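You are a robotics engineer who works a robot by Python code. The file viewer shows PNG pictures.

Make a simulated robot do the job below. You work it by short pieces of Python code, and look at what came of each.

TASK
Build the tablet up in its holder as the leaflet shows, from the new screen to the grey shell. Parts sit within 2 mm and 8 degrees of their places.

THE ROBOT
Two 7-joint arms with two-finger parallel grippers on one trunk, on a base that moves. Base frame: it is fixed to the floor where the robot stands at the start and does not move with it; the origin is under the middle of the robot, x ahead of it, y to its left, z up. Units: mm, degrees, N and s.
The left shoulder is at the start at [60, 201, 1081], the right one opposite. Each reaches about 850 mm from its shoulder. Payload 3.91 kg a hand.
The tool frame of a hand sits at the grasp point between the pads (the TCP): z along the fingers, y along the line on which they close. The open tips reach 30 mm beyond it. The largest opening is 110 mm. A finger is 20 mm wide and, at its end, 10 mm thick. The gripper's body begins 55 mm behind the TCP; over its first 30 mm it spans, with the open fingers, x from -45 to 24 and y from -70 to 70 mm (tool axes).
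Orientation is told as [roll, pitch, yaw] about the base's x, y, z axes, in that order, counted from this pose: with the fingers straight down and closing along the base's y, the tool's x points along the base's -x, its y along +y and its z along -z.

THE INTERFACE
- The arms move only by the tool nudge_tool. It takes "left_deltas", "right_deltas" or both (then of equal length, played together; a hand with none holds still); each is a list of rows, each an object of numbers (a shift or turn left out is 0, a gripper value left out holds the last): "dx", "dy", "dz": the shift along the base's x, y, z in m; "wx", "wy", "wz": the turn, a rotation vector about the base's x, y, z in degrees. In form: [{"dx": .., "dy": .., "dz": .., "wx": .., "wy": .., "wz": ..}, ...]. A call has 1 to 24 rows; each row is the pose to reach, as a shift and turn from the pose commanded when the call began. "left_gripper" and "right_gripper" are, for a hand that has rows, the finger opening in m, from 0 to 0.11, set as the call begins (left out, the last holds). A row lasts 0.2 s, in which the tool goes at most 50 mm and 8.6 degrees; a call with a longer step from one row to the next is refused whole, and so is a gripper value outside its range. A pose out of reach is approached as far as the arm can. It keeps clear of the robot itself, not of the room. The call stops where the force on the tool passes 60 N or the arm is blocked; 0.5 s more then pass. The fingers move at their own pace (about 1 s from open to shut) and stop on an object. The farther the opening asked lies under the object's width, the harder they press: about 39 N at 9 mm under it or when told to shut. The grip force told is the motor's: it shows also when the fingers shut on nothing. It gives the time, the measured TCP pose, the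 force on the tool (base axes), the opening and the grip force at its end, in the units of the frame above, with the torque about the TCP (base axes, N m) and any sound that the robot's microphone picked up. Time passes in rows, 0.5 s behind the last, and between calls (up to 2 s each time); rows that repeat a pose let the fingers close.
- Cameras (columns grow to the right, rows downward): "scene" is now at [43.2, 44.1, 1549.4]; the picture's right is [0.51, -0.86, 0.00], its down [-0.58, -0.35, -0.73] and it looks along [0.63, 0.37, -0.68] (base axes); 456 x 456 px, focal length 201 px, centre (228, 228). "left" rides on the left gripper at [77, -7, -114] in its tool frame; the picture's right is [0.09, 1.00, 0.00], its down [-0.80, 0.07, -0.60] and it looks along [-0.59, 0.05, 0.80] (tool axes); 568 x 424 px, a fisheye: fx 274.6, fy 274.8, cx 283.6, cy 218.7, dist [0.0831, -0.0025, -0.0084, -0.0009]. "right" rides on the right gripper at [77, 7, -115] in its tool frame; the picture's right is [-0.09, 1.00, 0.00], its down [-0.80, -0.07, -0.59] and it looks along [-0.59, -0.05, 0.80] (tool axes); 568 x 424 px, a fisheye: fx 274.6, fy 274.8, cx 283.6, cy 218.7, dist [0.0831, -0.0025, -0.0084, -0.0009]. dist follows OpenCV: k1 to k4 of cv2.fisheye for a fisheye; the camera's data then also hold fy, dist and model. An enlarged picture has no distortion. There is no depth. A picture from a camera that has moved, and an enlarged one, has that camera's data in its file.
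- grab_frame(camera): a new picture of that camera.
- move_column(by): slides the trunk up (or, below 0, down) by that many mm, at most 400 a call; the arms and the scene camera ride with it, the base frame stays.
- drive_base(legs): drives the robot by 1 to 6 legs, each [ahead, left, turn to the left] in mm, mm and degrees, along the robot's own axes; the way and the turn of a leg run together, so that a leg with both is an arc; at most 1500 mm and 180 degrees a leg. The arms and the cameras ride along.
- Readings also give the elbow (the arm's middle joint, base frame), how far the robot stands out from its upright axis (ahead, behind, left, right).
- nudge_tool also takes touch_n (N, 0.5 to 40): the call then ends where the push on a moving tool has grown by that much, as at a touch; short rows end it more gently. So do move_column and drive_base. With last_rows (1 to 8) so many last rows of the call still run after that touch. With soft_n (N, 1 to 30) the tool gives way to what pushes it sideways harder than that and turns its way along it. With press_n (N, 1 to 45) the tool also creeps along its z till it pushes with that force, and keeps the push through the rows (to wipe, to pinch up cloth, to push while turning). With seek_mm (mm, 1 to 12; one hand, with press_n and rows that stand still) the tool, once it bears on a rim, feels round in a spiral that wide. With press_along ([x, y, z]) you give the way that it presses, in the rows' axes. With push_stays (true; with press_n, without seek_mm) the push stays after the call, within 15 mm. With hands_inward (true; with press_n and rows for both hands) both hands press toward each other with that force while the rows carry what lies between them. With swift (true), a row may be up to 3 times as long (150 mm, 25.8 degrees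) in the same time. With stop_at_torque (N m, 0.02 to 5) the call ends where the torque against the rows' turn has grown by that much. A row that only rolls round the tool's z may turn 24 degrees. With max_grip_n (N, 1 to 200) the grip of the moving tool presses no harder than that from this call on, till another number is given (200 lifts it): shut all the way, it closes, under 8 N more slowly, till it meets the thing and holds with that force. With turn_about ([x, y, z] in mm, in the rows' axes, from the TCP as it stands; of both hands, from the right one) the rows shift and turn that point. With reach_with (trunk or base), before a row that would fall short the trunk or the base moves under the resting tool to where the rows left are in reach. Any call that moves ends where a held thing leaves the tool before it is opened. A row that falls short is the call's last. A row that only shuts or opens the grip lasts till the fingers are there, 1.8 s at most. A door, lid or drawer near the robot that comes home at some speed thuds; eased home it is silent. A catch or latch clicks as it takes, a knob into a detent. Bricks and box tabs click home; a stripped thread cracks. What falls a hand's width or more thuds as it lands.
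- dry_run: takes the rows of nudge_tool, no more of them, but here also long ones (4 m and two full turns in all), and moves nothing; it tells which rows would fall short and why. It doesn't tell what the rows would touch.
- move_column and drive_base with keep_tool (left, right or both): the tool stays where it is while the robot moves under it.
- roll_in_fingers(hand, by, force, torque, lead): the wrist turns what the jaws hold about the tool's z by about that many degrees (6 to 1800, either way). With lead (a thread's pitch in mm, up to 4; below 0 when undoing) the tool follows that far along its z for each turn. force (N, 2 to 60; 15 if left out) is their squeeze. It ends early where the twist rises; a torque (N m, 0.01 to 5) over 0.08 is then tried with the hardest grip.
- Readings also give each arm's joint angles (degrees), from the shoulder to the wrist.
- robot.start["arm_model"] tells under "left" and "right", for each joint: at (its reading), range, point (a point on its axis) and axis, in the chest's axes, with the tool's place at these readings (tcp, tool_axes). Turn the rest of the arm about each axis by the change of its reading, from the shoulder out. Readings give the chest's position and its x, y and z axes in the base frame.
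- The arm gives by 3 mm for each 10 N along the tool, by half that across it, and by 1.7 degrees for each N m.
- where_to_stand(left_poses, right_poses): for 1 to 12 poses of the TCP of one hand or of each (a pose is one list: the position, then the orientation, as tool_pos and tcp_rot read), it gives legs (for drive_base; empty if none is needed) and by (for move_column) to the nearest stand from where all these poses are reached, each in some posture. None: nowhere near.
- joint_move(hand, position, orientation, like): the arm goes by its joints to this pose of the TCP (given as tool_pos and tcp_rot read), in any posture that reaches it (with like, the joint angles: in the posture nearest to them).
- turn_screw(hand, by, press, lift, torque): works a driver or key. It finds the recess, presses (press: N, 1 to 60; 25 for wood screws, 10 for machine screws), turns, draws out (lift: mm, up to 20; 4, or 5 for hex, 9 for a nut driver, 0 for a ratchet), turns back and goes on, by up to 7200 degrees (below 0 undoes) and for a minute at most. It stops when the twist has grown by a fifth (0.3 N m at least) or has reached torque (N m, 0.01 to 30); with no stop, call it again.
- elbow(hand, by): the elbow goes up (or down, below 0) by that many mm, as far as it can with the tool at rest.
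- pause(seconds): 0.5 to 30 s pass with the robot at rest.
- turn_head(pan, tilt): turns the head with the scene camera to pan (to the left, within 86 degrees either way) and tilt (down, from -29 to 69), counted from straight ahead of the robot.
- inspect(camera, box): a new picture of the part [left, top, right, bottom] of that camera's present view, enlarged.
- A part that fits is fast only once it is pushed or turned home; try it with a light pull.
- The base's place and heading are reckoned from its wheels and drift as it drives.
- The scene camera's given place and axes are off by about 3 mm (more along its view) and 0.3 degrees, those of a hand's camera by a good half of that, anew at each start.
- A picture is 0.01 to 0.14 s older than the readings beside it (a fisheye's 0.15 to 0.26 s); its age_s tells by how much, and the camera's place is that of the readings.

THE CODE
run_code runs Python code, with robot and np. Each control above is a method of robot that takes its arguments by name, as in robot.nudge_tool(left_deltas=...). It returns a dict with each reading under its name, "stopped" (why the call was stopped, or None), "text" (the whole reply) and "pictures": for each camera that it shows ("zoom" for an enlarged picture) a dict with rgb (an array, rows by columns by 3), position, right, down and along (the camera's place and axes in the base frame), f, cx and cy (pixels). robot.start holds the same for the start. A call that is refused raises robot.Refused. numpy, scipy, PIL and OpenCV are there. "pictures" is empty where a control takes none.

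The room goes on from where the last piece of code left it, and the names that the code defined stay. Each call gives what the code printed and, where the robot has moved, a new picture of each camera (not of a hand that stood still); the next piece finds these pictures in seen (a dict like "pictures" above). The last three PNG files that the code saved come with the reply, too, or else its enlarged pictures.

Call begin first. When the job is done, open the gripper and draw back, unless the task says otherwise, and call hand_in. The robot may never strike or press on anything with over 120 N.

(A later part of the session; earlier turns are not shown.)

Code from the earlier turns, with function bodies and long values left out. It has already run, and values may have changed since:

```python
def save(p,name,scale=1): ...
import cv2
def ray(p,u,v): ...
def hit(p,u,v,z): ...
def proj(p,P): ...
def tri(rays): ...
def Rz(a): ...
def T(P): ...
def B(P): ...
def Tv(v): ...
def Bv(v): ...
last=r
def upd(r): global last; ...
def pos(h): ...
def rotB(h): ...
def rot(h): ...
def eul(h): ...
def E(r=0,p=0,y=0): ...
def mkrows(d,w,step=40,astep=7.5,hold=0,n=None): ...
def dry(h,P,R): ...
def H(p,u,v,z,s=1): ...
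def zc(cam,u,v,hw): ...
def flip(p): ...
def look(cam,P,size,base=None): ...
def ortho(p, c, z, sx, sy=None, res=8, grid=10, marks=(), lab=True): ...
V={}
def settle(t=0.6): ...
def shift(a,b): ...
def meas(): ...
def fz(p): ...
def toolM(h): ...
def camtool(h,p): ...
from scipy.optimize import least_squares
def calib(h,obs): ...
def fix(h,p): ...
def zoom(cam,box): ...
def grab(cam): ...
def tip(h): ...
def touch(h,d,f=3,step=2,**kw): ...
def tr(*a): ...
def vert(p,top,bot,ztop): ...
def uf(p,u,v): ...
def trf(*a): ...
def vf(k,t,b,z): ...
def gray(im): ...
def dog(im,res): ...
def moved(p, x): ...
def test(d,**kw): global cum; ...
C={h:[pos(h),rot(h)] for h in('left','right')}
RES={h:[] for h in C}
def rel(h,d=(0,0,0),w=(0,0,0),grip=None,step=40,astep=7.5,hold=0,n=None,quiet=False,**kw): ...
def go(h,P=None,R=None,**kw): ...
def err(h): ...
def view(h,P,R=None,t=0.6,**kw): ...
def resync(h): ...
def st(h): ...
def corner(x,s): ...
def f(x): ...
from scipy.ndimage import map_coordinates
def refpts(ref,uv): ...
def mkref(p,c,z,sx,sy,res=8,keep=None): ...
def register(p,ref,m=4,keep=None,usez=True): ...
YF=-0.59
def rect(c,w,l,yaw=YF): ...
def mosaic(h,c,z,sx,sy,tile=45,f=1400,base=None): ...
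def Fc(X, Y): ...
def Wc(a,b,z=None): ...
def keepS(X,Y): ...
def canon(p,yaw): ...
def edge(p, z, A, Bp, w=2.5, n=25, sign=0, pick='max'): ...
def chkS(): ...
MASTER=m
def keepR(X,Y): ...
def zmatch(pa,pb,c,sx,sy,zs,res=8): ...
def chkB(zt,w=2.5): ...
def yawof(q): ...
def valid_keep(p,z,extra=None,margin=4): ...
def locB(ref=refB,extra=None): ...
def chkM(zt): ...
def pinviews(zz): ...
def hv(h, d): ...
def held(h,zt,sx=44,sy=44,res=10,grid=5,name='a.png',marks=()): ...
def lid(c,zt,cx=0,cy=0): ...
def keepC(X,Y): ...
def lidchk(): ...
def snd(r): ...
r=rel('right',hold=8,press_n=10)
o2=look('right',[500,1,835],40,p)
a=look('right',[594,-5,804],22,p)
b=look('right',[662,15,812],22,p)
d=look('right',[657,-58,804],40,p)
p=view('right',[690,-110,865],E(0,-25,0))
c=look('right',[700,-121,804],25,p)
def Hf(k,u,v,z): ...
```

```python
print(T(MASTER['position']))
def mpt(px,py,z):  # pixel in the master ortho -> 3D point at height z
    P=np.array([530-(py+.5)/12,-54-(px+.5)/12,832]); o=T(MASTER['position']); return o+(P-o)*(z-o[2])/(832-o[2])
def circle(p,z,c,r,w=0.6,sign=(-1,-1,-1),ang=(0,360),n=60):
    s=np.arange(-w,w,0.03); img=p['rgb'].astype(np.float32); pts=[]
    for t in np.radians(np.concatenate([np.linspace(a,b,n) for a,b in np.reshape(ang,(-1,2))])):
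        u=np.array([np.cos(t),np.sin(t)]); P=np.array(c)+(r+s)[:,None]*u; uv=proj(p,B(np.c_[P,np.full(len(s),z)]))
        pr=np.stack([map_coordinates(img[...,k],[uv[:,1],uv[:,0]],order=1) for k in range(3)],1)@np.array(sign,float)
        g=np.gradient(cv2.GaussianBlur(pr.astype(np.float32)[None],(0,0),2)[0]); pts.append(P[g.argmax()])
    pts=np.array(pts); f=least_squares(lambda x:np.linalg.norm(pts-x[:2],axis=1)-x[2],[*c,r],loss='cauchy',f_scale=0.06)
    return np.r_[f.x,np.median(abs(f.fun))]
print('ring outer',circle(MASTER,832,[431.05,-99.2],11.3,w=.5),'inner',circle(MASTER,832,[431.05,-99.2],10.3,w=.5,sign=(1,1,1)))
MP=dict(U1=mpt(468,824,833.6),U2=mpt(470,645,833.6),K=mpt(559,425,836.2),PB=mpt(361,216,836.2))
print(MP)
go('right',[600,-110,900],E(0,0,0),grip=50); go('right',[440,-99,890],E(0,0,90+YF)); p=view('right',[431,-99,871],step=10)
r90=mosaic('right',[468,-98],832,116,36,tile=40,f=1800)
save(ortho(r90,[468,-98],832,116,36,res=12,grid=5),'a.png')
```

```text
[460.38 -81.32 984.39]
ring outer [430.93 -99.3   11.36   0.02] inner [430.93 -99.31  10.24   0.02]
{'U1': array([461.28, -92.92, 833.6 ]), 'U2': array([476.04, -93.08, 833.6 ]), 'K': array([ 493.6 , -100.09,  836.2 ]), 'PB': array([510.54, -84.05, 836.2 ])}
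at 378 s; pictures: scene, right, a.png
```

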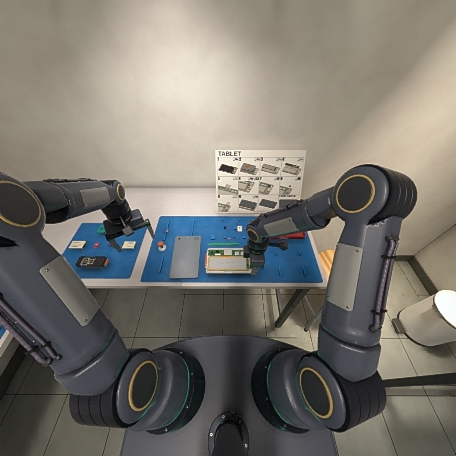

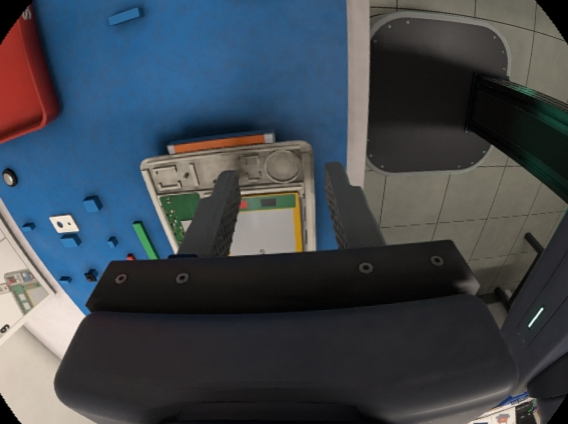

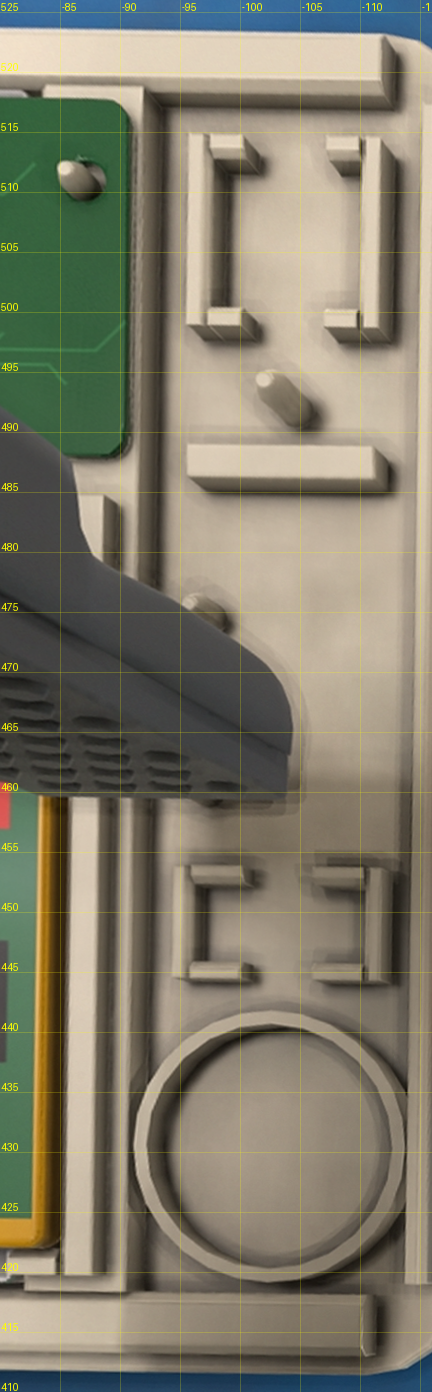

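```python
def opix(p,c,z,sx,sy,res,px,py): return proj(p,B([c[0]+sx/2-(py+.5)/res,c[1]+sy/2-(px+.5)/res,z]))[0]
rc=circle(r90,832,[430.5,-102.5],11.3,w=.6,ang=[(-20,20),(70,110),(160,200)]); ri=circle(r90,832,[430.5,-102.5],10.25,w=.5,sign=(1,1,1),ang=[(20,160)]); print(rc,ri)
o=lambda px,py: opix(r90,[468,-98],832,116,36,12,px,py)
pairs=[((559,425),836.2,o(265,378)),((361,216),836.2,o(66,167)),((458,482),833.1,o(187,444)),((648,483),833.1,o(374,447)),((458,516),833.1,o(187,476)),((648,518),833.1,o(374,479)),((461,170),831.4,o(188,135)),((459,362),831.4,o(186,324)),((543.1,1188.3),832,proj(r90,B([*rc[:2],832]))[0])]
grp=[0,1,2,2,2,2,3,3,4]
def f(x):
    q=moved(r90,x[:4]); return np.r_[np.concatenate([(proj(q,B(mpt(*m,z+x[4+g])))[0]-uv)/1.5 for (m,z,uv),g in zip(pairs,grp)]),x[4:]/0.4]
s=least_squares(f,np.zeros(9)); print(s.x,s.fun)
r90=moved(r90,s.x[:4]); print(r90['tcp'],C['right'][0])
def keep90(X,Y): return (X>484.5)&(X<521)&(Y<-89)&(Y>-112)
ref90=mkref(r90,[503,-100],832,40,26,res=10,keep=keep90)
go('right',[431,-99,890]); go('right',[700,-119,880],grip=32); p=view('right',[700,-119,845],step=12)
zt=805.8-tip('right')[2]; c=held('right',zt,40,40); print(circle(c,zt,[0,0],10,w=3,sign=(0,0,1)))
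```

```text
[ 430.47 -102.44   11.28    0.02] [ 430.47 -102.41   10.14    0.02]
[ 0.38  2.66  1.26  0.31 -0.54 -0.15 -0.58  1.13  0.12] [ 0.34  0.85  0.99  0.28 -0.17  0.61 -1.03 -0.07  0.82  0.61  0.61 -0.12
 -1.15 -1.17 -0.1  -0.75 -0.28 -0.27 -1.34 -0.36 -1.44  2.81  0.29]
[431.86 -96.   873.26] [431. -99. 871.]
[0.52 2.12 9.97 0.04]
at 382 s; pictures: scene, right, a.png
```

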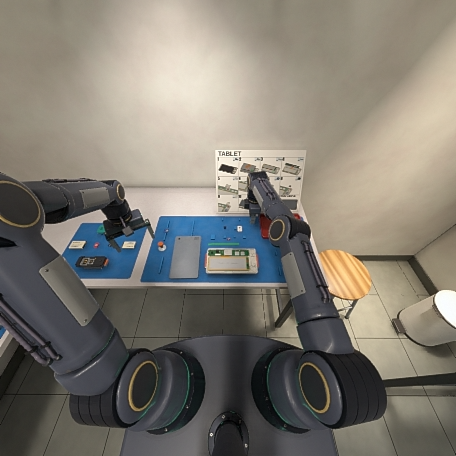

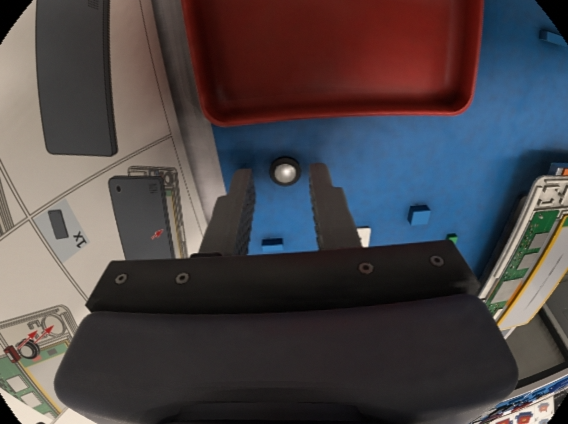

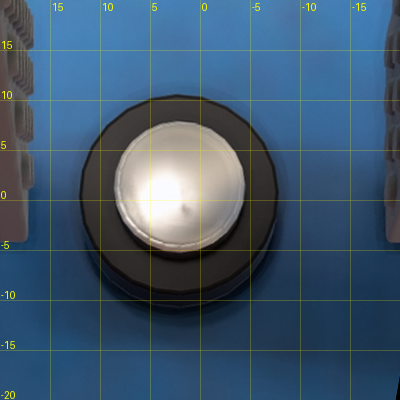

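```python
rel('right',hv('right',[0.4,2.1,0]))
r=touch('right',[0,0,-17],f=2.5,step=0.8); settle(); st('right')
def spk(c,z0):
    a=circle(c,z0,[0,0],10,w=2,sign=(0,0,1),ang=(-60,60)); m=circle(c,z0+1.4,[0,0],6.5,w=2,sign=(-1,-1,0),ang=(-130,130)); b=circle(c,z0-4,[0,0],10,w=2,sign=(0,0,1),ang=(130,230)); print('top',a,'magnet',m,'bottom',b); return m
c=held('right',4,40,40); m0=spk(c,4)
rel('right',[0,0,2.4],step=1.2); settle(); c=held('right',4,40,40); m1=spk(c,4)
```

```text
STOPPED stopped in row 21 (right hand): the force on the tool changed by as much as was asked; the commanded pose now lies on the row's line, as far along as the tool got
right pos [ 698.4  -118.13  831.8 ] cmd [ 697.9  -118.58  831.8 ] rpy [ 0.2  0.2 89.4] F [-0.35 -0.61 -0.4 ] open 31.9 grip 0.1 []
top [-0.55 -0.3   9.81  0.02] magnet [-0.58 -0.32  6.43  0.01] bottom [-0.2  -0.35  9.7   0.04]
top [-1.1  -0.24  9.7   0.02] magnet [-1.16 -0.26  6.36  0.01] bottom [-1.21 -0.27  9.17  0.06]
at 390 s; pictures: scene, right, a.png
```

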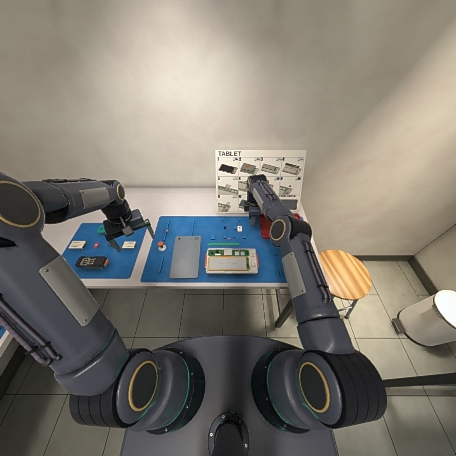

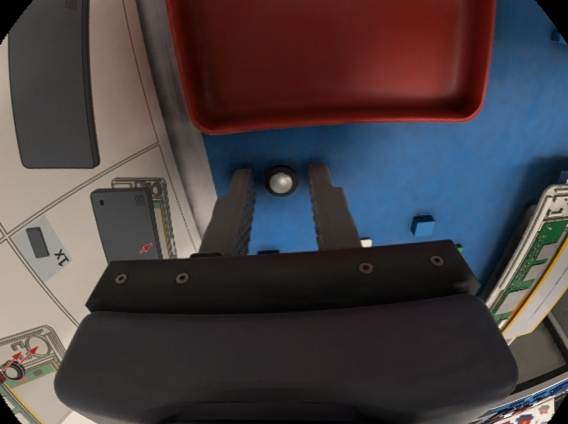

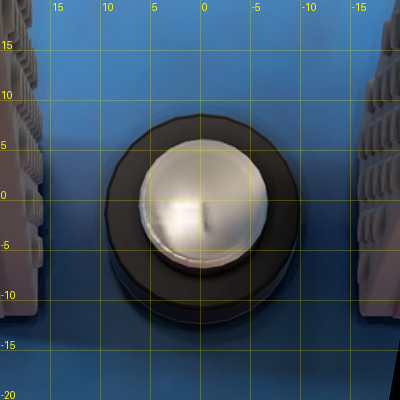

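```python
rel('right',[0,0,1.0]); settle(); c=held('right',4,40,40); m1=spk(c,4)
rel('right',grip=6,hold=6,max_grip_n=10); settle(); st('right'); c=held('right',4,40,40); m1=spk(c,4)
rel('right',[0,0,10],step=2.5); settle(); st('right'); c=held('right',1.6,40,40); m1=spk(c,1.6)
```

```text
top [0.66 0.41 7.99 0.15] magnet [-0.16  0.04  6.56  0.51] bottom [-2.45 -0.17  8.78  0.08]
right pos [ 699.5  -117.84  834.7 ] cmd [ 697.9  -118.58  835.2 ] rpy [ 0.4  0.2 89.4] F [-0.48  0.16 -0.2 ] open 19.1 grip 9.4 []
top [-0.93 -0.84  9.43  0.1 ] magnet [-0.06  0.08  6.52  0.62] bottom [-0.3  -0.04  9.77  0.92]
right pos [ 696.94 -117.86  844.8 ] cmd [ 697.9  -118.58  845.2 ] rpy [ 0.4  0.2 89.4] F [0.05 0.09 0.2 ] open 19.1 grip 8.6 []
top [-0.78 -0.04  9.8   0.02] magnet [-0.8  -0.01  6.4   0.01] bottom [-0.33 -0.05  9.73  0.02]
at 396 s; pictures: scene, right, a.png
```

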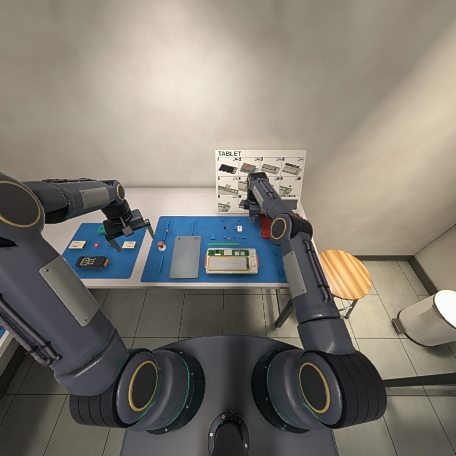

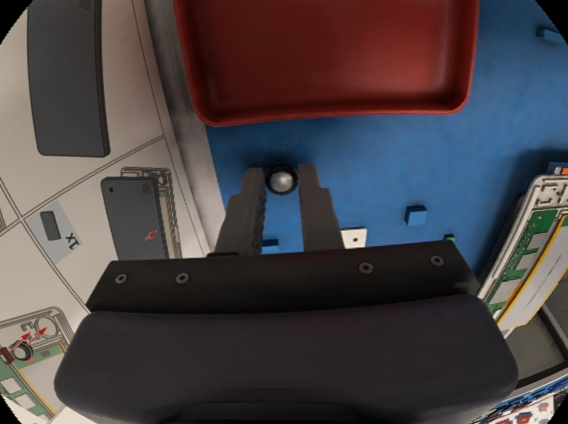

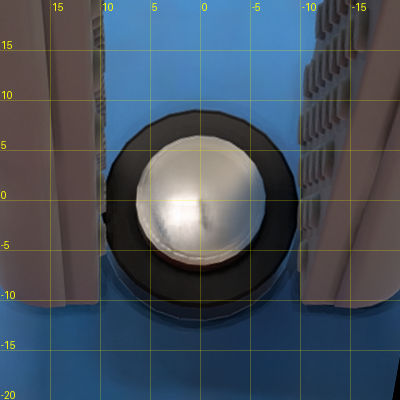

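```python
rel('right',[0,0,38],step=12)
def loc90(ref=None,c=(503,-100),sx=48,sy=34):
    z=mosaic('right',c,832,sx,sy,tile=50,f=1800); ref=ref or ref90; q=register(z,ref,m=5,keep=valid_keep(z,832,margin=2))
    print('tcp',q['tcp'],'yaw',round(yawof(q),2),'cc',round(q['cc'],3),'cmd',C['right'][0]); return q
go('right',[430.5,-101.5,883],E(0,0,90+YF),step=25); p=view('right',[430.2,-101.7,866],step=8)
q=loc90(); z=look('right',[431,-99,833],32); z=moved(z,q['corr'])
print(circle(z,832,[430.93,-99.3],11.3,w=.8,ang=(215,325)))
save(ortho(z,[431,-101],832,32,32,res=16,grid=5),'a.png')
```

```text
tcp [430.21 -99.65 867.15] yaw 89.55 cc 0.989 cmd [ 430.2 -101.7  866. ]
[430.91 -98.22  12.25   0.09]
at 401 s; pictures: scene, right, a.png
```

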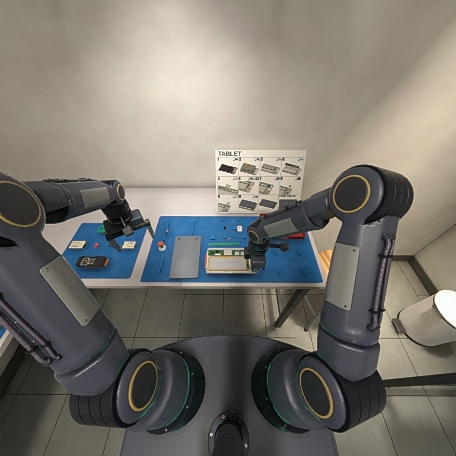

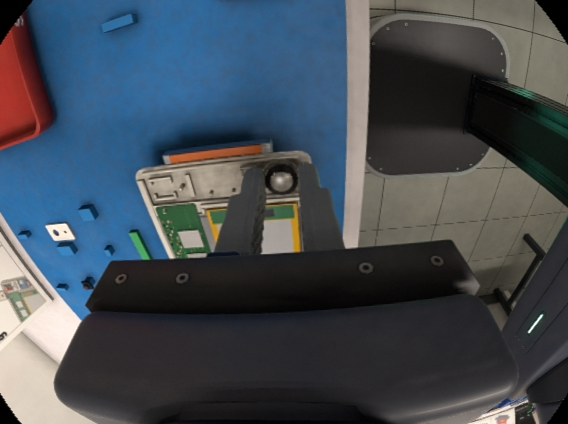

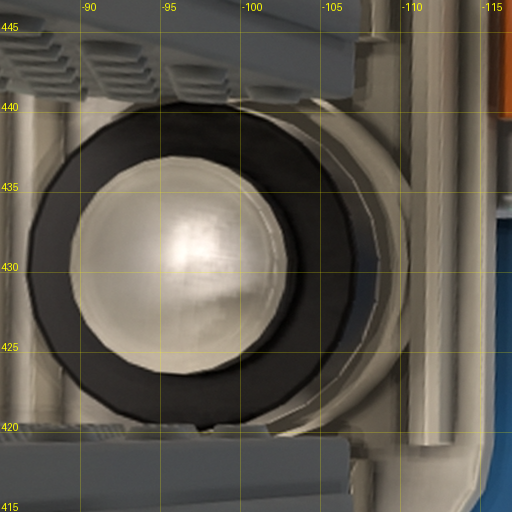

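```python
def servo(h,loc,tgt,tol=0.25,ztol=0.7,n=6,gain=1.0):
    q=loc()
    for i in range(n):
        e=np.array(tgt)-q['tcp']
        if np.abs(e[:2]).max()<tol and abs(e[2])<ztol: break
        touch(h,e*gain,f=3,step=1.5); settle(0.5); q=loc()
    return q
q=servo('right',loc90,[430.93,-98.75,865.4])
z=look('right',[431,-99,833],32); z=moved(z,q['corr']); save(ortho(z,[431,-101],832,32,32,res=16,grid=5),'a.png')
```

```text
tcp [430.21 -99.65 867.15] yaw 89.56 cc 0.989 cmd [ 430.2 -101.7  866. ]
tcp [431.28 -98.54 865.56] yaw 89.58 cc 0.99 cmd [ 430.92 -100.8   864.25]
tcp [431.3  -98.54 865.6 ] yaw 89.58 cc 0.99 cmd [ 430.57 -101.01  864.09]
tcp [430.23 -99.18 865.02] yaw 89.6 cc 0.988 cmd [ 430.2  -101.21  863.89]
tcp [431.21 -98.64 865.15] yaw 89.57 cc 0.989 cmd [ 430.91 -100.78  864.27]
tcp [431.1  -98.22 865.61] yaw 89.57 cc 0.99 cmd [ 430.63 -100.88  864.52]
tcp [430.85 -98.92 865.1 ] yaw 89.57 cc 0.989 cmd [ 430.45 -101.41  864.31]
at 408 s; pictures: scene, a.png
```

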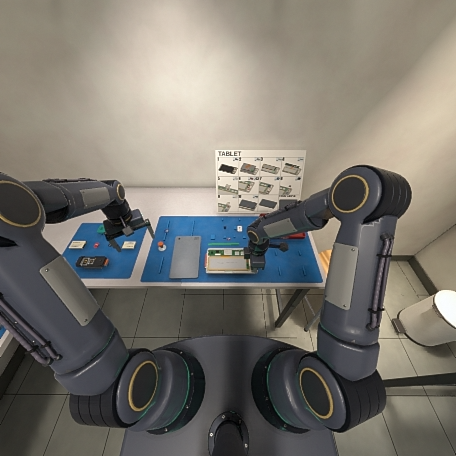

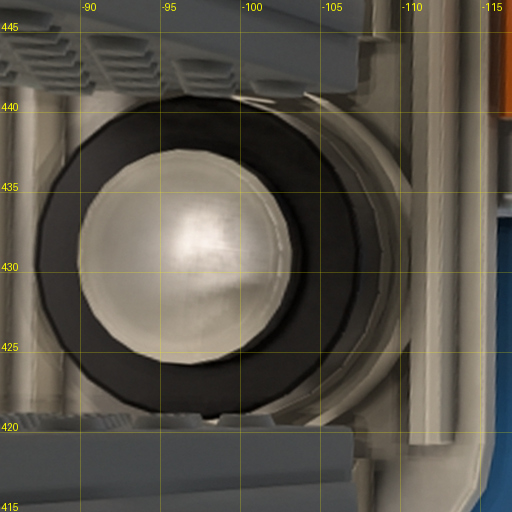

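```python
r=touch('right',[0,0,-5],f=2.5,step=0.5); settle(); st('right'); q=loc90()
z=look('right',[431,-99,833],32); spk(canon(z,0),1.6); z=moved(z,q['corr']); save(ortho(z,[431,-101],832,32,32,res=16,grid=5),'a.png')
```

```text
STOPPED stopped in row 9 (right hand): the force on the tool changed by as much as was asked; the commanded pose now lies on the row's line, as far along as the tool got
right pos [ 430.34 -100.43  861.7 ] cmd [ 430.45 -101.41  861.6 ] rpy [ 0.4  0.2 89.4] F [-0.1  -0.17 -0.6 ] open 19.1 grip 9.3 []
tcp [430.24 -98.76 862.84] yaw 89.61 cc 0.987 cmd [ 430.45 -101.41  861.6 ]
top [-0.47 -0.05  9.81  0.02] magnet [-0.54 -0.    6.43  0.02] bottom [-1.52 -0.34  8.37  0.49]
at 411 s; pictures: scene, a.png
```

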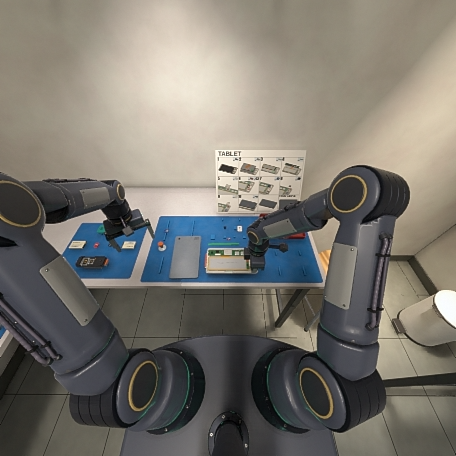

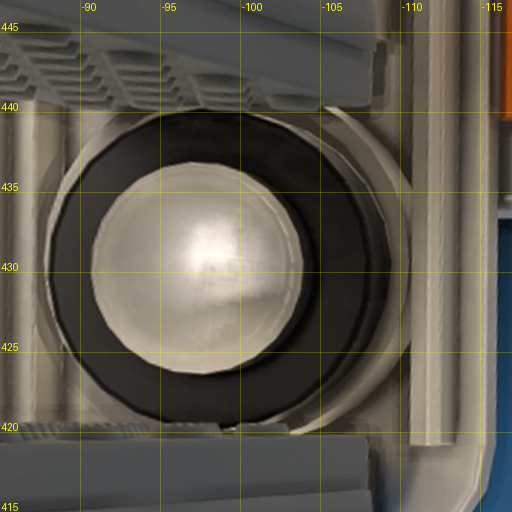

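```python
rel('right',grip=24,hold=3); rel('right',[0,0,8],step=2); p=view('right',[431,-99,876],grip=60,step=5)
q=loc90(); z=moved(look('right',[431,-99,833],32),q['corr']); zo=z
for zz in (832.2,832.8): print(zz,circle(z,zz,[430.9,-99.3],9.8,w=1,sign=(1,1,1),ang=(30,150)),circle(z,zz+1.4,[430.9,-99.3],6.4,w=1.5,sign=(-1,-1,0),ang=(-40,220)))
p=view('right',[440,-30,878]); t=look('right',[431,-99,833],32,p)
save(np.hstack([ortho(zo,[431,-101],832,32,32,res=14,grid=5),ortho(t,[431,-101],832,32,32,res=14,grid=5)]),'a.png')
```

```text
tcp [431.91 -96.55 875.58] yaw 89.56 cc 0.993 cmd [431. -99. 876.]
832.2 [430.5  -98.84   9.95   0.02] [430.46 -98.81   6.47   0.02]
832.8 [430.47 -99.11   9.89   0.03] [430.44 -99.1    6.44   0.01]
at 417 s; pictures: scene, right, a.png
```

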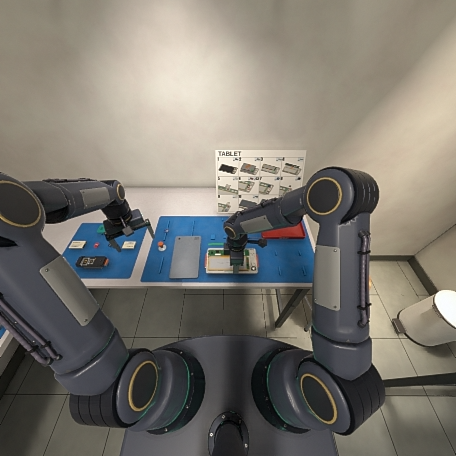

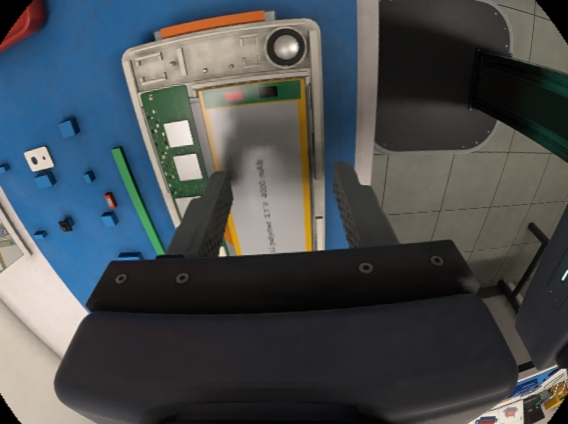

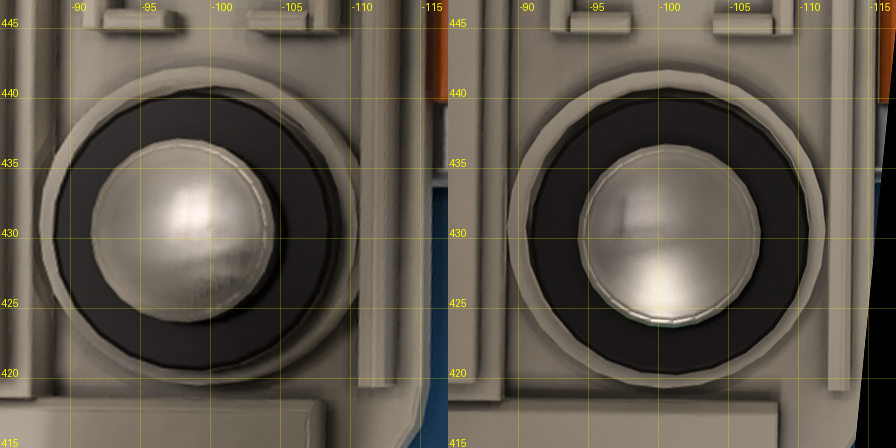

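```python
def press(h,P,R,f=6,dz=12):
    go(h,P,R,grip=0,max_grip_n=20,step=20); settle(0.8)
    r=touch(h,[0,0,-dz],f=f,step=0.7,quiet=True); snd(r); settle(0.5); st(h); return r
r=press('right',[430.5,-102.5,873],E(0,0,90+YF)); q=loc90()
rel('right',[0,0,6],step=3); p=view('right',[431,-99,876],grip=60,step=5)
q=loc90(); z=moved(look('right',[431,-99,833],32),q['corr'])
for zz in (832.2,): print(zz,circle(z,zz,[430.9,-99.3],9.8,w=1,sign=(1,1,1),ang=(30,150)),circle(z,zz+1.4,[430.9,-99.3],6.4,w=1.5,sign=(-1,-1,0),ang=(-40,220)))
save(ortho(z,[440,-101],832,50,32,res=14,grid=5),'a.png')
```

```text
["stopped in row 16 (right hand): the force on the tool changed by as much as was asked; the commanded pose now lies on the row's line, as far along as the tool got"]
right pos [ 431.42 -101.16  863.9 ] cmd [ 430.5 -102.5  863.9] rpy [ 0.4  0.1 89.6] F [0.58 1.4  1.  ] open 0.0 grip 7.2 []
tcp [431.72 -99.28 865.44] yaw 89.75 cc 0.988 cmd [ 430.5 -102.5  863.9]
tcp [432.05 -95.74 876.61] yaw 89.71 cc 0.994 cmd [431. -99. 876.]
832.2 [430.68 -99.38  10.35   0.03] [430.45 -99.01   6.47   0.02]
at 426 s; pictures: scene, right, a.png
```

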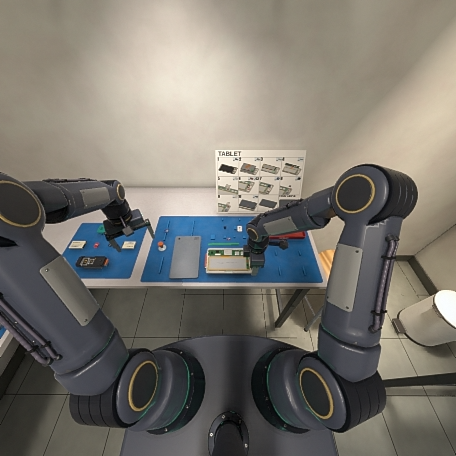

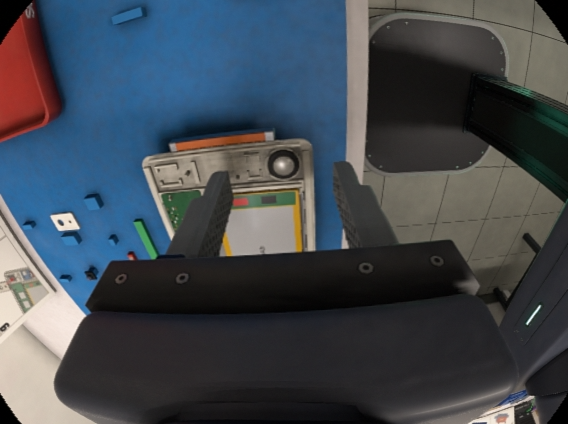

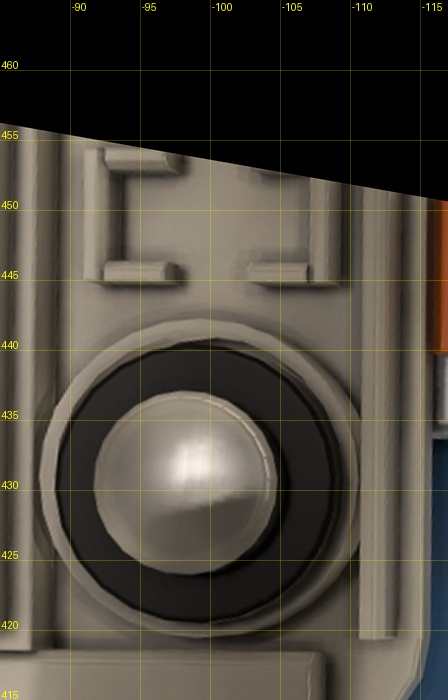

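```python
go('right',[440,-99,885]); go('right',[593.5,-7,880],grip=16,step=30); p=view('right',[593.5,-7,848],step=12)
zt=807.3-tip('right')[2]; c=held('right',zt,40,44,res=14); print(zt); st('right')
```

```text
-11.401187998936507
right pos [593.34  -6.9  848.7 ] cmd [593.5  -7.  848. ] rpy [ 0.5  0.1 89.6] F [ 0.12 -0.19 -0.5 ] open 15.7 grip 0.0 []
at 430 s; pictures: scene, right, a.png
```

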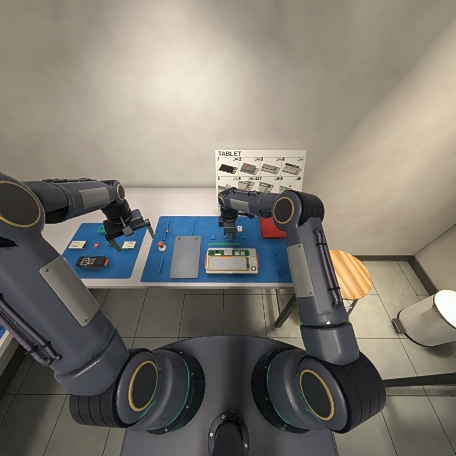

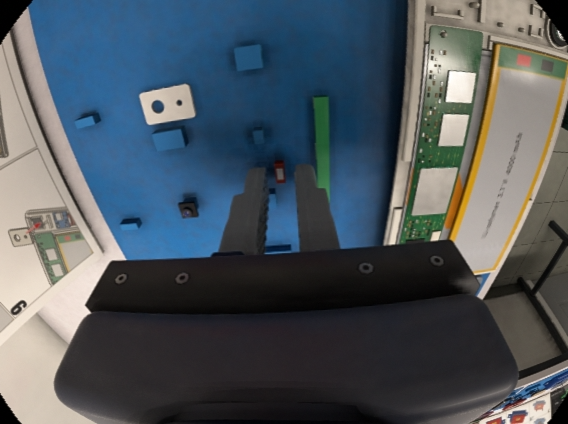

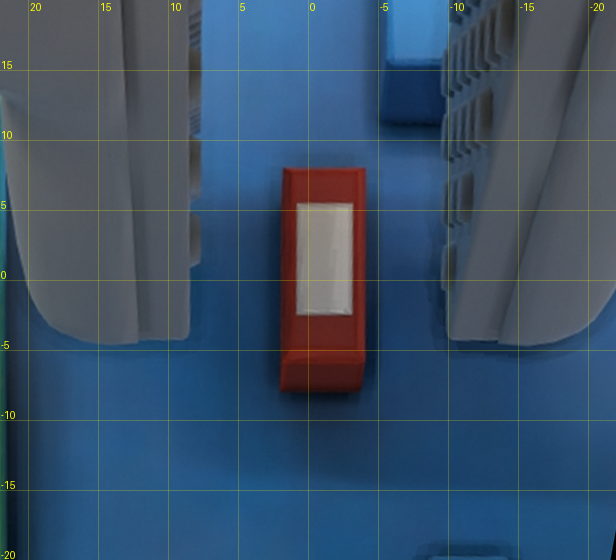

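```python
rel('right',hv('right',[0.3,-1.15,0]))
r=touch('right',[0,0,-20],f=2.5,step=1); settle(); st('right')
def matref(h,cx=-35,sx=40,sy=70,zt=3):
    p=canon(look(h,tip(h)+hv(h,[cx,0,zt]),max(sx,sy)+15),0); return mkref(p,[cx,0],zt,sx,sy,res=8)
def matloc(h,ref):
    p=canon(look(h,tip(h)+hv(h,[ref['c'][0],0,ref['z']]),max(ref['sx'],ref['sy'])+15),0); q=register(p,ref); print('moved',q['corr'],round(q['cc'],3)); return q['corr']
mr=matref('right',cx=-38,sx=50,sy=80,zt=5)
rel('right',[0,0,3.5],step=1.2); settle(); d=matloc('right',mr)
c=held('right',5.5-d[2],30,30,res=16)
```

```text
STOPPED stopped in row 20 (right hand): the force on the tool changed by as much as was asked; the commanded pose now lies on the row's line, as far along as the tool got
right pos [594.8   -4.97 832.2 ] cmd [594.65  -6.71 832.1 ] rpy [ 0.4  0.  89.6] F [-0.56 -0.37  0.9 ] open 15.7 grip 0.1 []
moved [0.6  0.09 3.78 0.03] 0.956
at 438 s; pictures: scene, right, a.png
```

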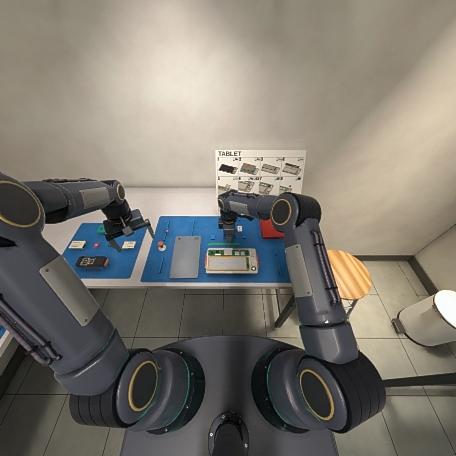

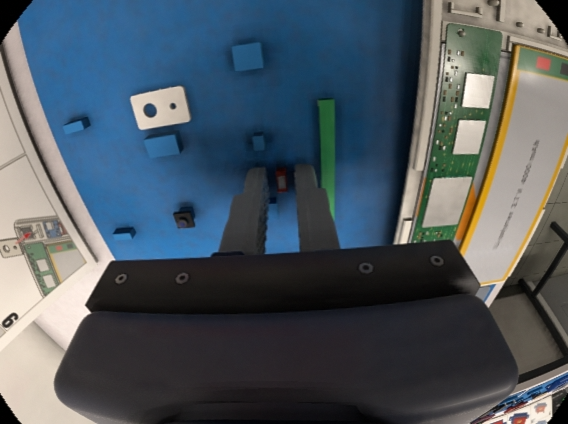

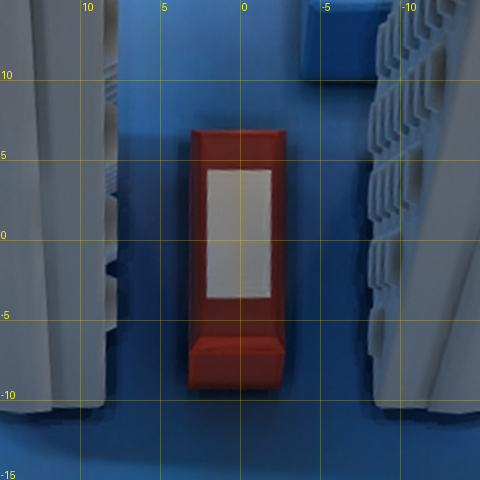

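```python
rel('right',[0,0,-0.8]); settle(); d=matloc('right',mr)
if d[2]>3.5: rel('right',[0,0,-0.5]); settle(); d=matloc('right',mr)
rel('right',grip=3,hold=6,max_grip_n=8); settle(); st('right'); d=matloc('right',mr); zred=5.5-d[2]
rel('right',[0,0,10],step=2.5); settle(); st('right'); c=held('right',zred,30,30,res=16); print(zred)
def redlab(c,zt):
    e=[edge(c,zt,A,Bp,sign=[0,-1,-1],w=1.6,n=9) for A,Bp in(([4.4,1.2],[4.4,-1.2]),([-3.6,-1.2],[-3.6,1.2]),([-2.5,2],[3,2]),([3,-2],[-2.5,-2]))]; print([np.r_[x[0],x[1]] for x in e])
redlab(c,zred)
```

```text
moved [0.15 0.13 2.77 0.  ] 0.966
right pos [595.83  -5.79 834.6 ] cmd [594.65  -6.71 834.8 ] rpy [ 0.2  0.2 89.5] F [-0.49  0.75  0.4 ] open 5.2 grip 8.3 []
moved [-0.02 -0.    2.78  0.05] 0.961
right pos [595.68  -6.86 843.5 ] cmd [594.65  -6.71 844.8 ] rpy [ 0.2  0.2 89.5] F [ 0.3  -0.29 -0.7 ] open 5.2 grip 8.2 []
2.7162026361428886
[array([ 5.05,  1.2 ,  5.11, -1.2 ]), array([-2.9 , -1.2 , -3.01,  1.2 ]), array([-2.5,  2. ,  3. ,  2. ]), array([ 3.  , -1.95, -2.5 , -1.95])]
at 443 s; pictures: scene, right, a.png
```

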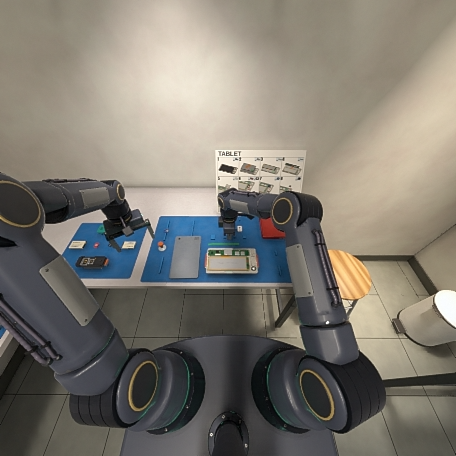

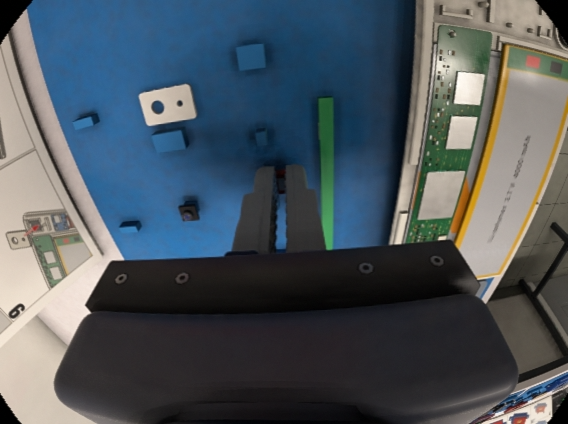

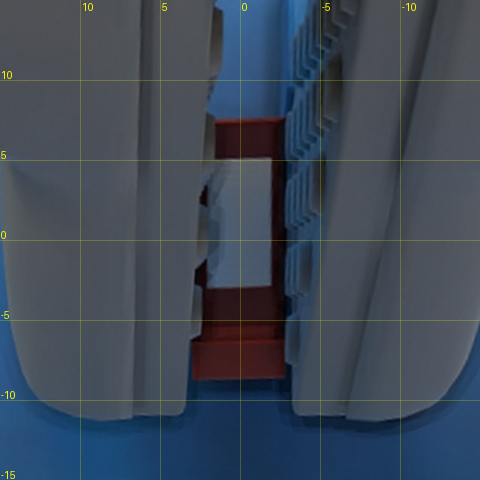

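```python
rel('right',[0,0,38],step=12)
go('right',[449.2,-103.5,882],step=25); p=view('right',[449.2,-103.5,866.5],step=8)
q=servo('right',loc90,[449.9,-100.67,866.2],tol=0.3)
z=look('right',[450,-100,833],32); redlab(canon(z,0),zred); z=moved(z,q['corr']); save(ortho(z,[448,-101],832,30,32,res=16,grid=5),'a.png')
```

```text
tcp [ 449.4  -100.19  867.4 ] yaw 89.75 cc 0.978 cmd [ 449.2 -103.5  866.5]
tcp [ 450.31 -100.79  865.94] yaw 89.72 cc 0.975 cmd [ 449.7  -103.98  865.3 ]
tcp [ 450.09 -100.83  866.57] yaw 89.74 cc 0.976 cmd [ 449.29 -103.85  865.57]
[array([ 4.85,  1.2 ,  5.12, -1.2 ]), array([-2.9, -1.2, -3. ,  1.2]), array([-2.5,  2. ,  3. ,  2. ]), array([ 3.  , -1.95, -2.5 , -1.95])]
at 450 s; pictures: scene, right, a.png
```

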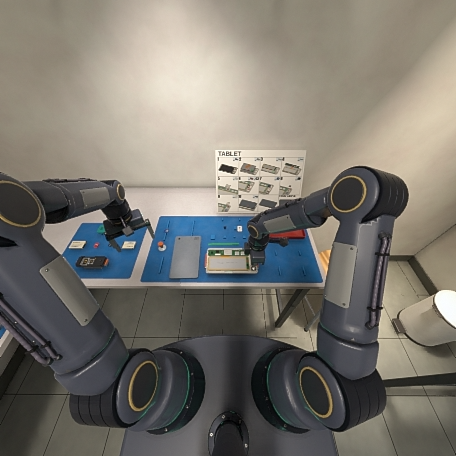

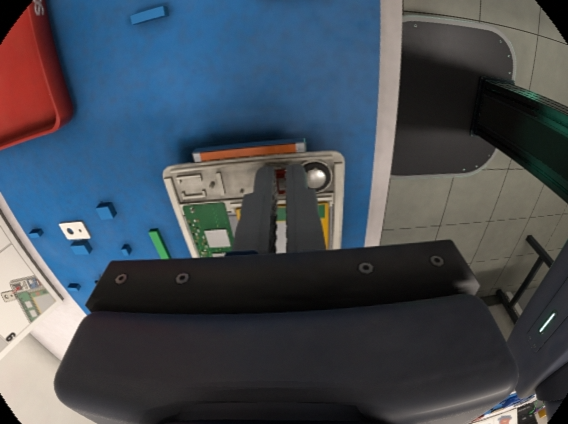

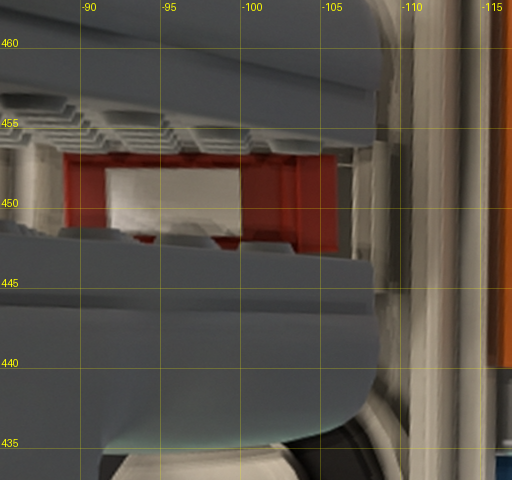

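```python
r=touch('right',[0,0,-5.5],f=2.5,step=0.5); settle(); st('right'); q=loc90()
z=look('right',[450,-100,833],32); redlab(canon(z,0),zred); z=moved(z,q['corr']); save(ortho(z,[445,-101],832,36,32,res=16,grid=5),'a.png')
```

```text
STOPPED stopped in row 9 (right hand): the force on the tool changed by as much as was asked; the commanded pose now lies on the row's line, as far along as the tool got
right pos [ 449.52 -102.61  864.8 ] cmd [ 449.29 -103.85  864.7 ] rpy [ 0.1  0.2 89.5] F [ 0.66 -0.26  0.6 ] open 5.1 grip 8.2 []
tcp [ 449.5  -100.78  864.79] yaw 89.68 cc 0.976 cmd [ 449.29 -103.85  864.7 ]
[array([ 4.98,  1.2 ,  5.1 , -1.2 ]), array([-2.9 , -1.2 , -2.96,  1.2 ]), array([-2.5,  2. ,  3. ,  2. ]), array([ 3. , -2. , -2.5, -2. ])]
at 453 s; pictures: scene, a.png
```

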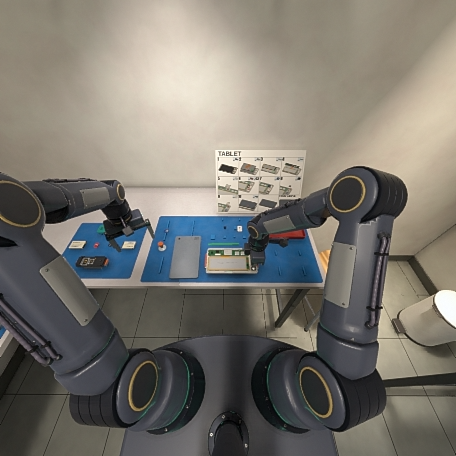

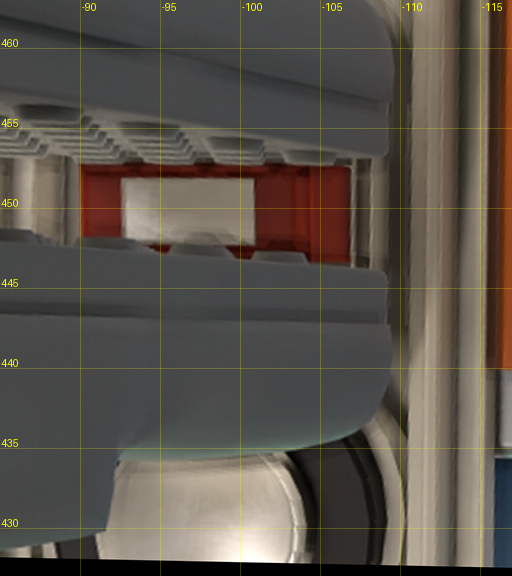

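```python
rel('right',[0.5,0.1,1.2]); settle(0.5); q=loc90()
r=touch('right',[0.1,0,-4.5],f=2.5,step=0.5); settle(); st('right'); print(last['right_ft_torque']); q=loc90()
z=look('right',[450,-100,833],32); redlab(canon(z,0),zred); z=moved(z,q['corr']); save(ortho(z,[448,-101],832,36,32,res=16,grid=5),'a.png')
```

```text
tcp [ 450.44 -101.05  865.48] yaw 89.72 cc 0.975 cmd [ 449.79 -103.75  865.9 ]
STOPPED stopped in row 5 (right hand): the force on the tool changed by as much as was asked; the commanded pose now lies on the row's line, as far along as the tool got
right pos [ 450.61 -103.12  863.3 ] cmd [ 449.82 -103.75  864.5 ] rpy [ 0.2  0.2 89.5] F [-0.72  0.76  0.6 ] open 5.1 grip 9.4 []
[0.03, 0.03, -0.04]
tcp [ 450.61 -100.97  864.44] yaw 89.69 cc 0.973 cmd [ 449.82 -103.75  864.5 ]
[array([ 4.85,  1.2 ,  5.15, -1.2 ]), array([-2.89, -1.2 , -2.96,  1.2 ]), array([-2.5 ,  2.  ,  3.  ,  1.89]), array([ 3. , -2. , -2.5, -2. ])]
at 456 s; pictures: scene, a.png
```

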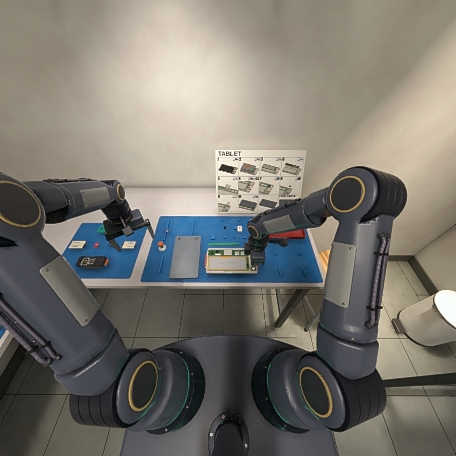

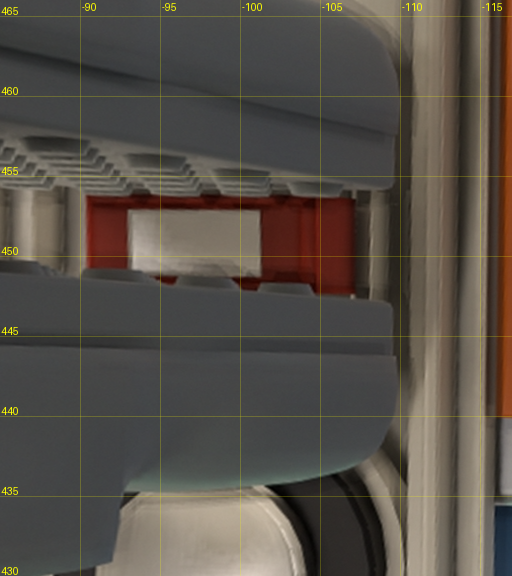

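```python
for i in range(6):
    e=np.array([449.95,-100.67])-q['tcp'][:2]
    if np.abs(e).max()<0.27: break
    touch('right',np.r_[e*0.7,0.0],f=3,step=1); settle(0.5); q=loc90()
r=touch('right',[0,0,-3],f=3,step=0.5); settle(); st('right'); q=loc90()
z=look('right',[450,-100,833],32); redlab(canon(z,0),zred); z=moved(z,q['corr']); save(ortho(z,[448,-101],832,36,32,res=12,grid=5),'a.png')
```

```text
tcp [ 450.71 -100.74  864.27] yaw 89.67 cc 0.974 cmd [ 449.36 -103.54  864.5 ]
tcp [ 449.5  -100.61  864.05] yaw 89.68 cc 0.976 cmd [ 448.83 -103.49  864.5 ]
tcp [ 449.49 -100.64  864.07] yaw 89.68 cc 0.976 cmd [ 449.14 -103.54  864.5 ]
tcp [ 450.37 -100.3   864.55] yaw 89.7 cc 0.974 cmd [ 449.46 -103.55  864.5 ]
tcp [ 450.31 -100.61  863.85] yaw 89.65 cc 0.973 cmd [ 449.17 -103.81  864.5 ]
tcp [ 450.31 -100.79  864.01] yaw 89.72 cc 0.974 cmd [ 448.92 -103.85  864.5 ]
STOPPED stopped in row 3 (right hand): the force on the tool changed by as much as was asked; the commanded pose now lies on the row's line, as far along as the tool got
right pos [ 449.79 -104.15  863.4 ] cmd [ 448.92 -103.85  863.4 ] rpy [ 0.1  0.3 89.5] F [ 0.35 -1.59  1.8 ] open 5.1 grip 8.4 []
tcp [ 449.85 -101.49  864.25] yaw 89.67 cc 0.975 cmd [ 448.92 -103.85  863.4 ]
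[array([ 4.82,  1.2 ,  5.14, -1.2 ]), array([-2.9 , -1.2 , -2.96,  1.2 ]), array([-2.5 ,  2.01,  3.  ,  1.88]), array([ 3. , -2. , -2.5, -2. ])]
at 465 s; pictures: scene, a.png
```

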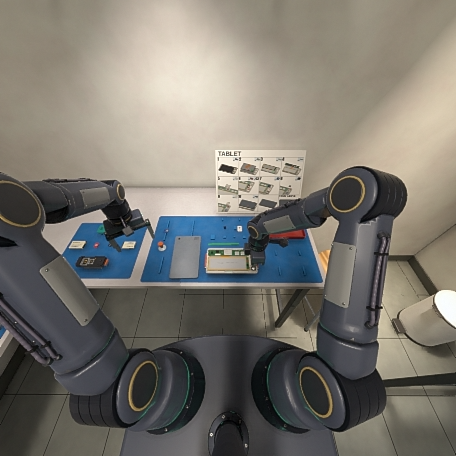

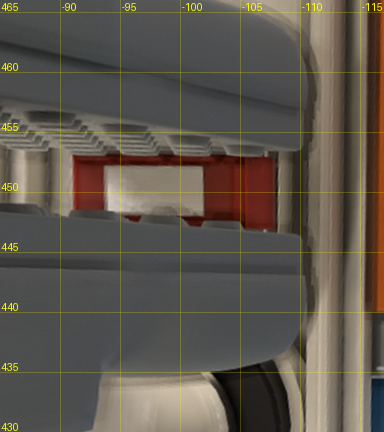

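```python
for i in range(8):
    e=np.array([449.95,-100.67])-q['tcp'][:2]
    if abs(e[0])<0.4 and abs(e[1])<0.25: break
    touch('right',np.r_[e*0.7,0.3 if i==0 else 0],f=3,step=1); settle(0.5); q=loc90()
rel('right',grip=8.6,hold=3); settle(0.5); st('right'); q=loc90()
z=moved(look('right',[450,-100,833],32),q['corr']); 
rel('right',[0,0,8],step=2); p=view('right',[445,-99,876],grip=50,step=5)
q=loc90(); z2=moved(look('right',[445,-99,833],36),q['corr']); 
p=view('right',[458,-30,878]); t=look('right',[445,-99,833],36,p)
save(np.hstack([ortho(x,[445,-101],832,36,32,res=13,grid=5) for x in (z,z2,t)]),'a.png')
```

```text
tcp [ 449.76 -101.25  864.24] yaw 89.7 cc 0.975 cmd [ 448.99 -103.28  863.7 ]
tcp [449.62 -99.76 864.64] yaw 89.71 cc 0.978 cmd [ 449.12 -102.87  863.7 ]
tcp [ 450.42 -101.1   864.52] yaw 89.71 cc 0.974 cmd [ 449.35 -103.51  863.7 ]
tcp [ 449.35 -100.63  864.27] yaw 89.69 cc 0.976 cmd [ 449.02 -103.21  863.7 ]
tcp [ 450.31 -101.22  864.42] yaw 89.69 cc 0.974 cmd [ 449.44 -103.24  863.7 ]
tcp [ 450.01 -100.38  864.33] yaw 89.68 cc 0.975 cmd [ 449.19 -102.85  863.7 ]
tcp [ 450.04 -100.47  864.44] yaw 89.72 cc 0.975 cmd [ 449.15 -103.06  863.7 ]
right pos [ 449.7 -101.9  863.5] cmd [ 449.15 -103.06  863.7 ] rpy [ 0.2  0.3 89.5] F [-1.02 -0.57  2.6 ] open 7.7 grip 0.0 []
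tcp [ 449.27 -100.62  865.29] yaw 89.65 cc 0.976 cmd [ 449.15 -103.06  863.7 ]
tcp [445.44 -97.21 876.15] yaw 89.68 cc 0.93 cmd [445. -99. 876.]
at 478 s; pictures: scene, right, a.png
```

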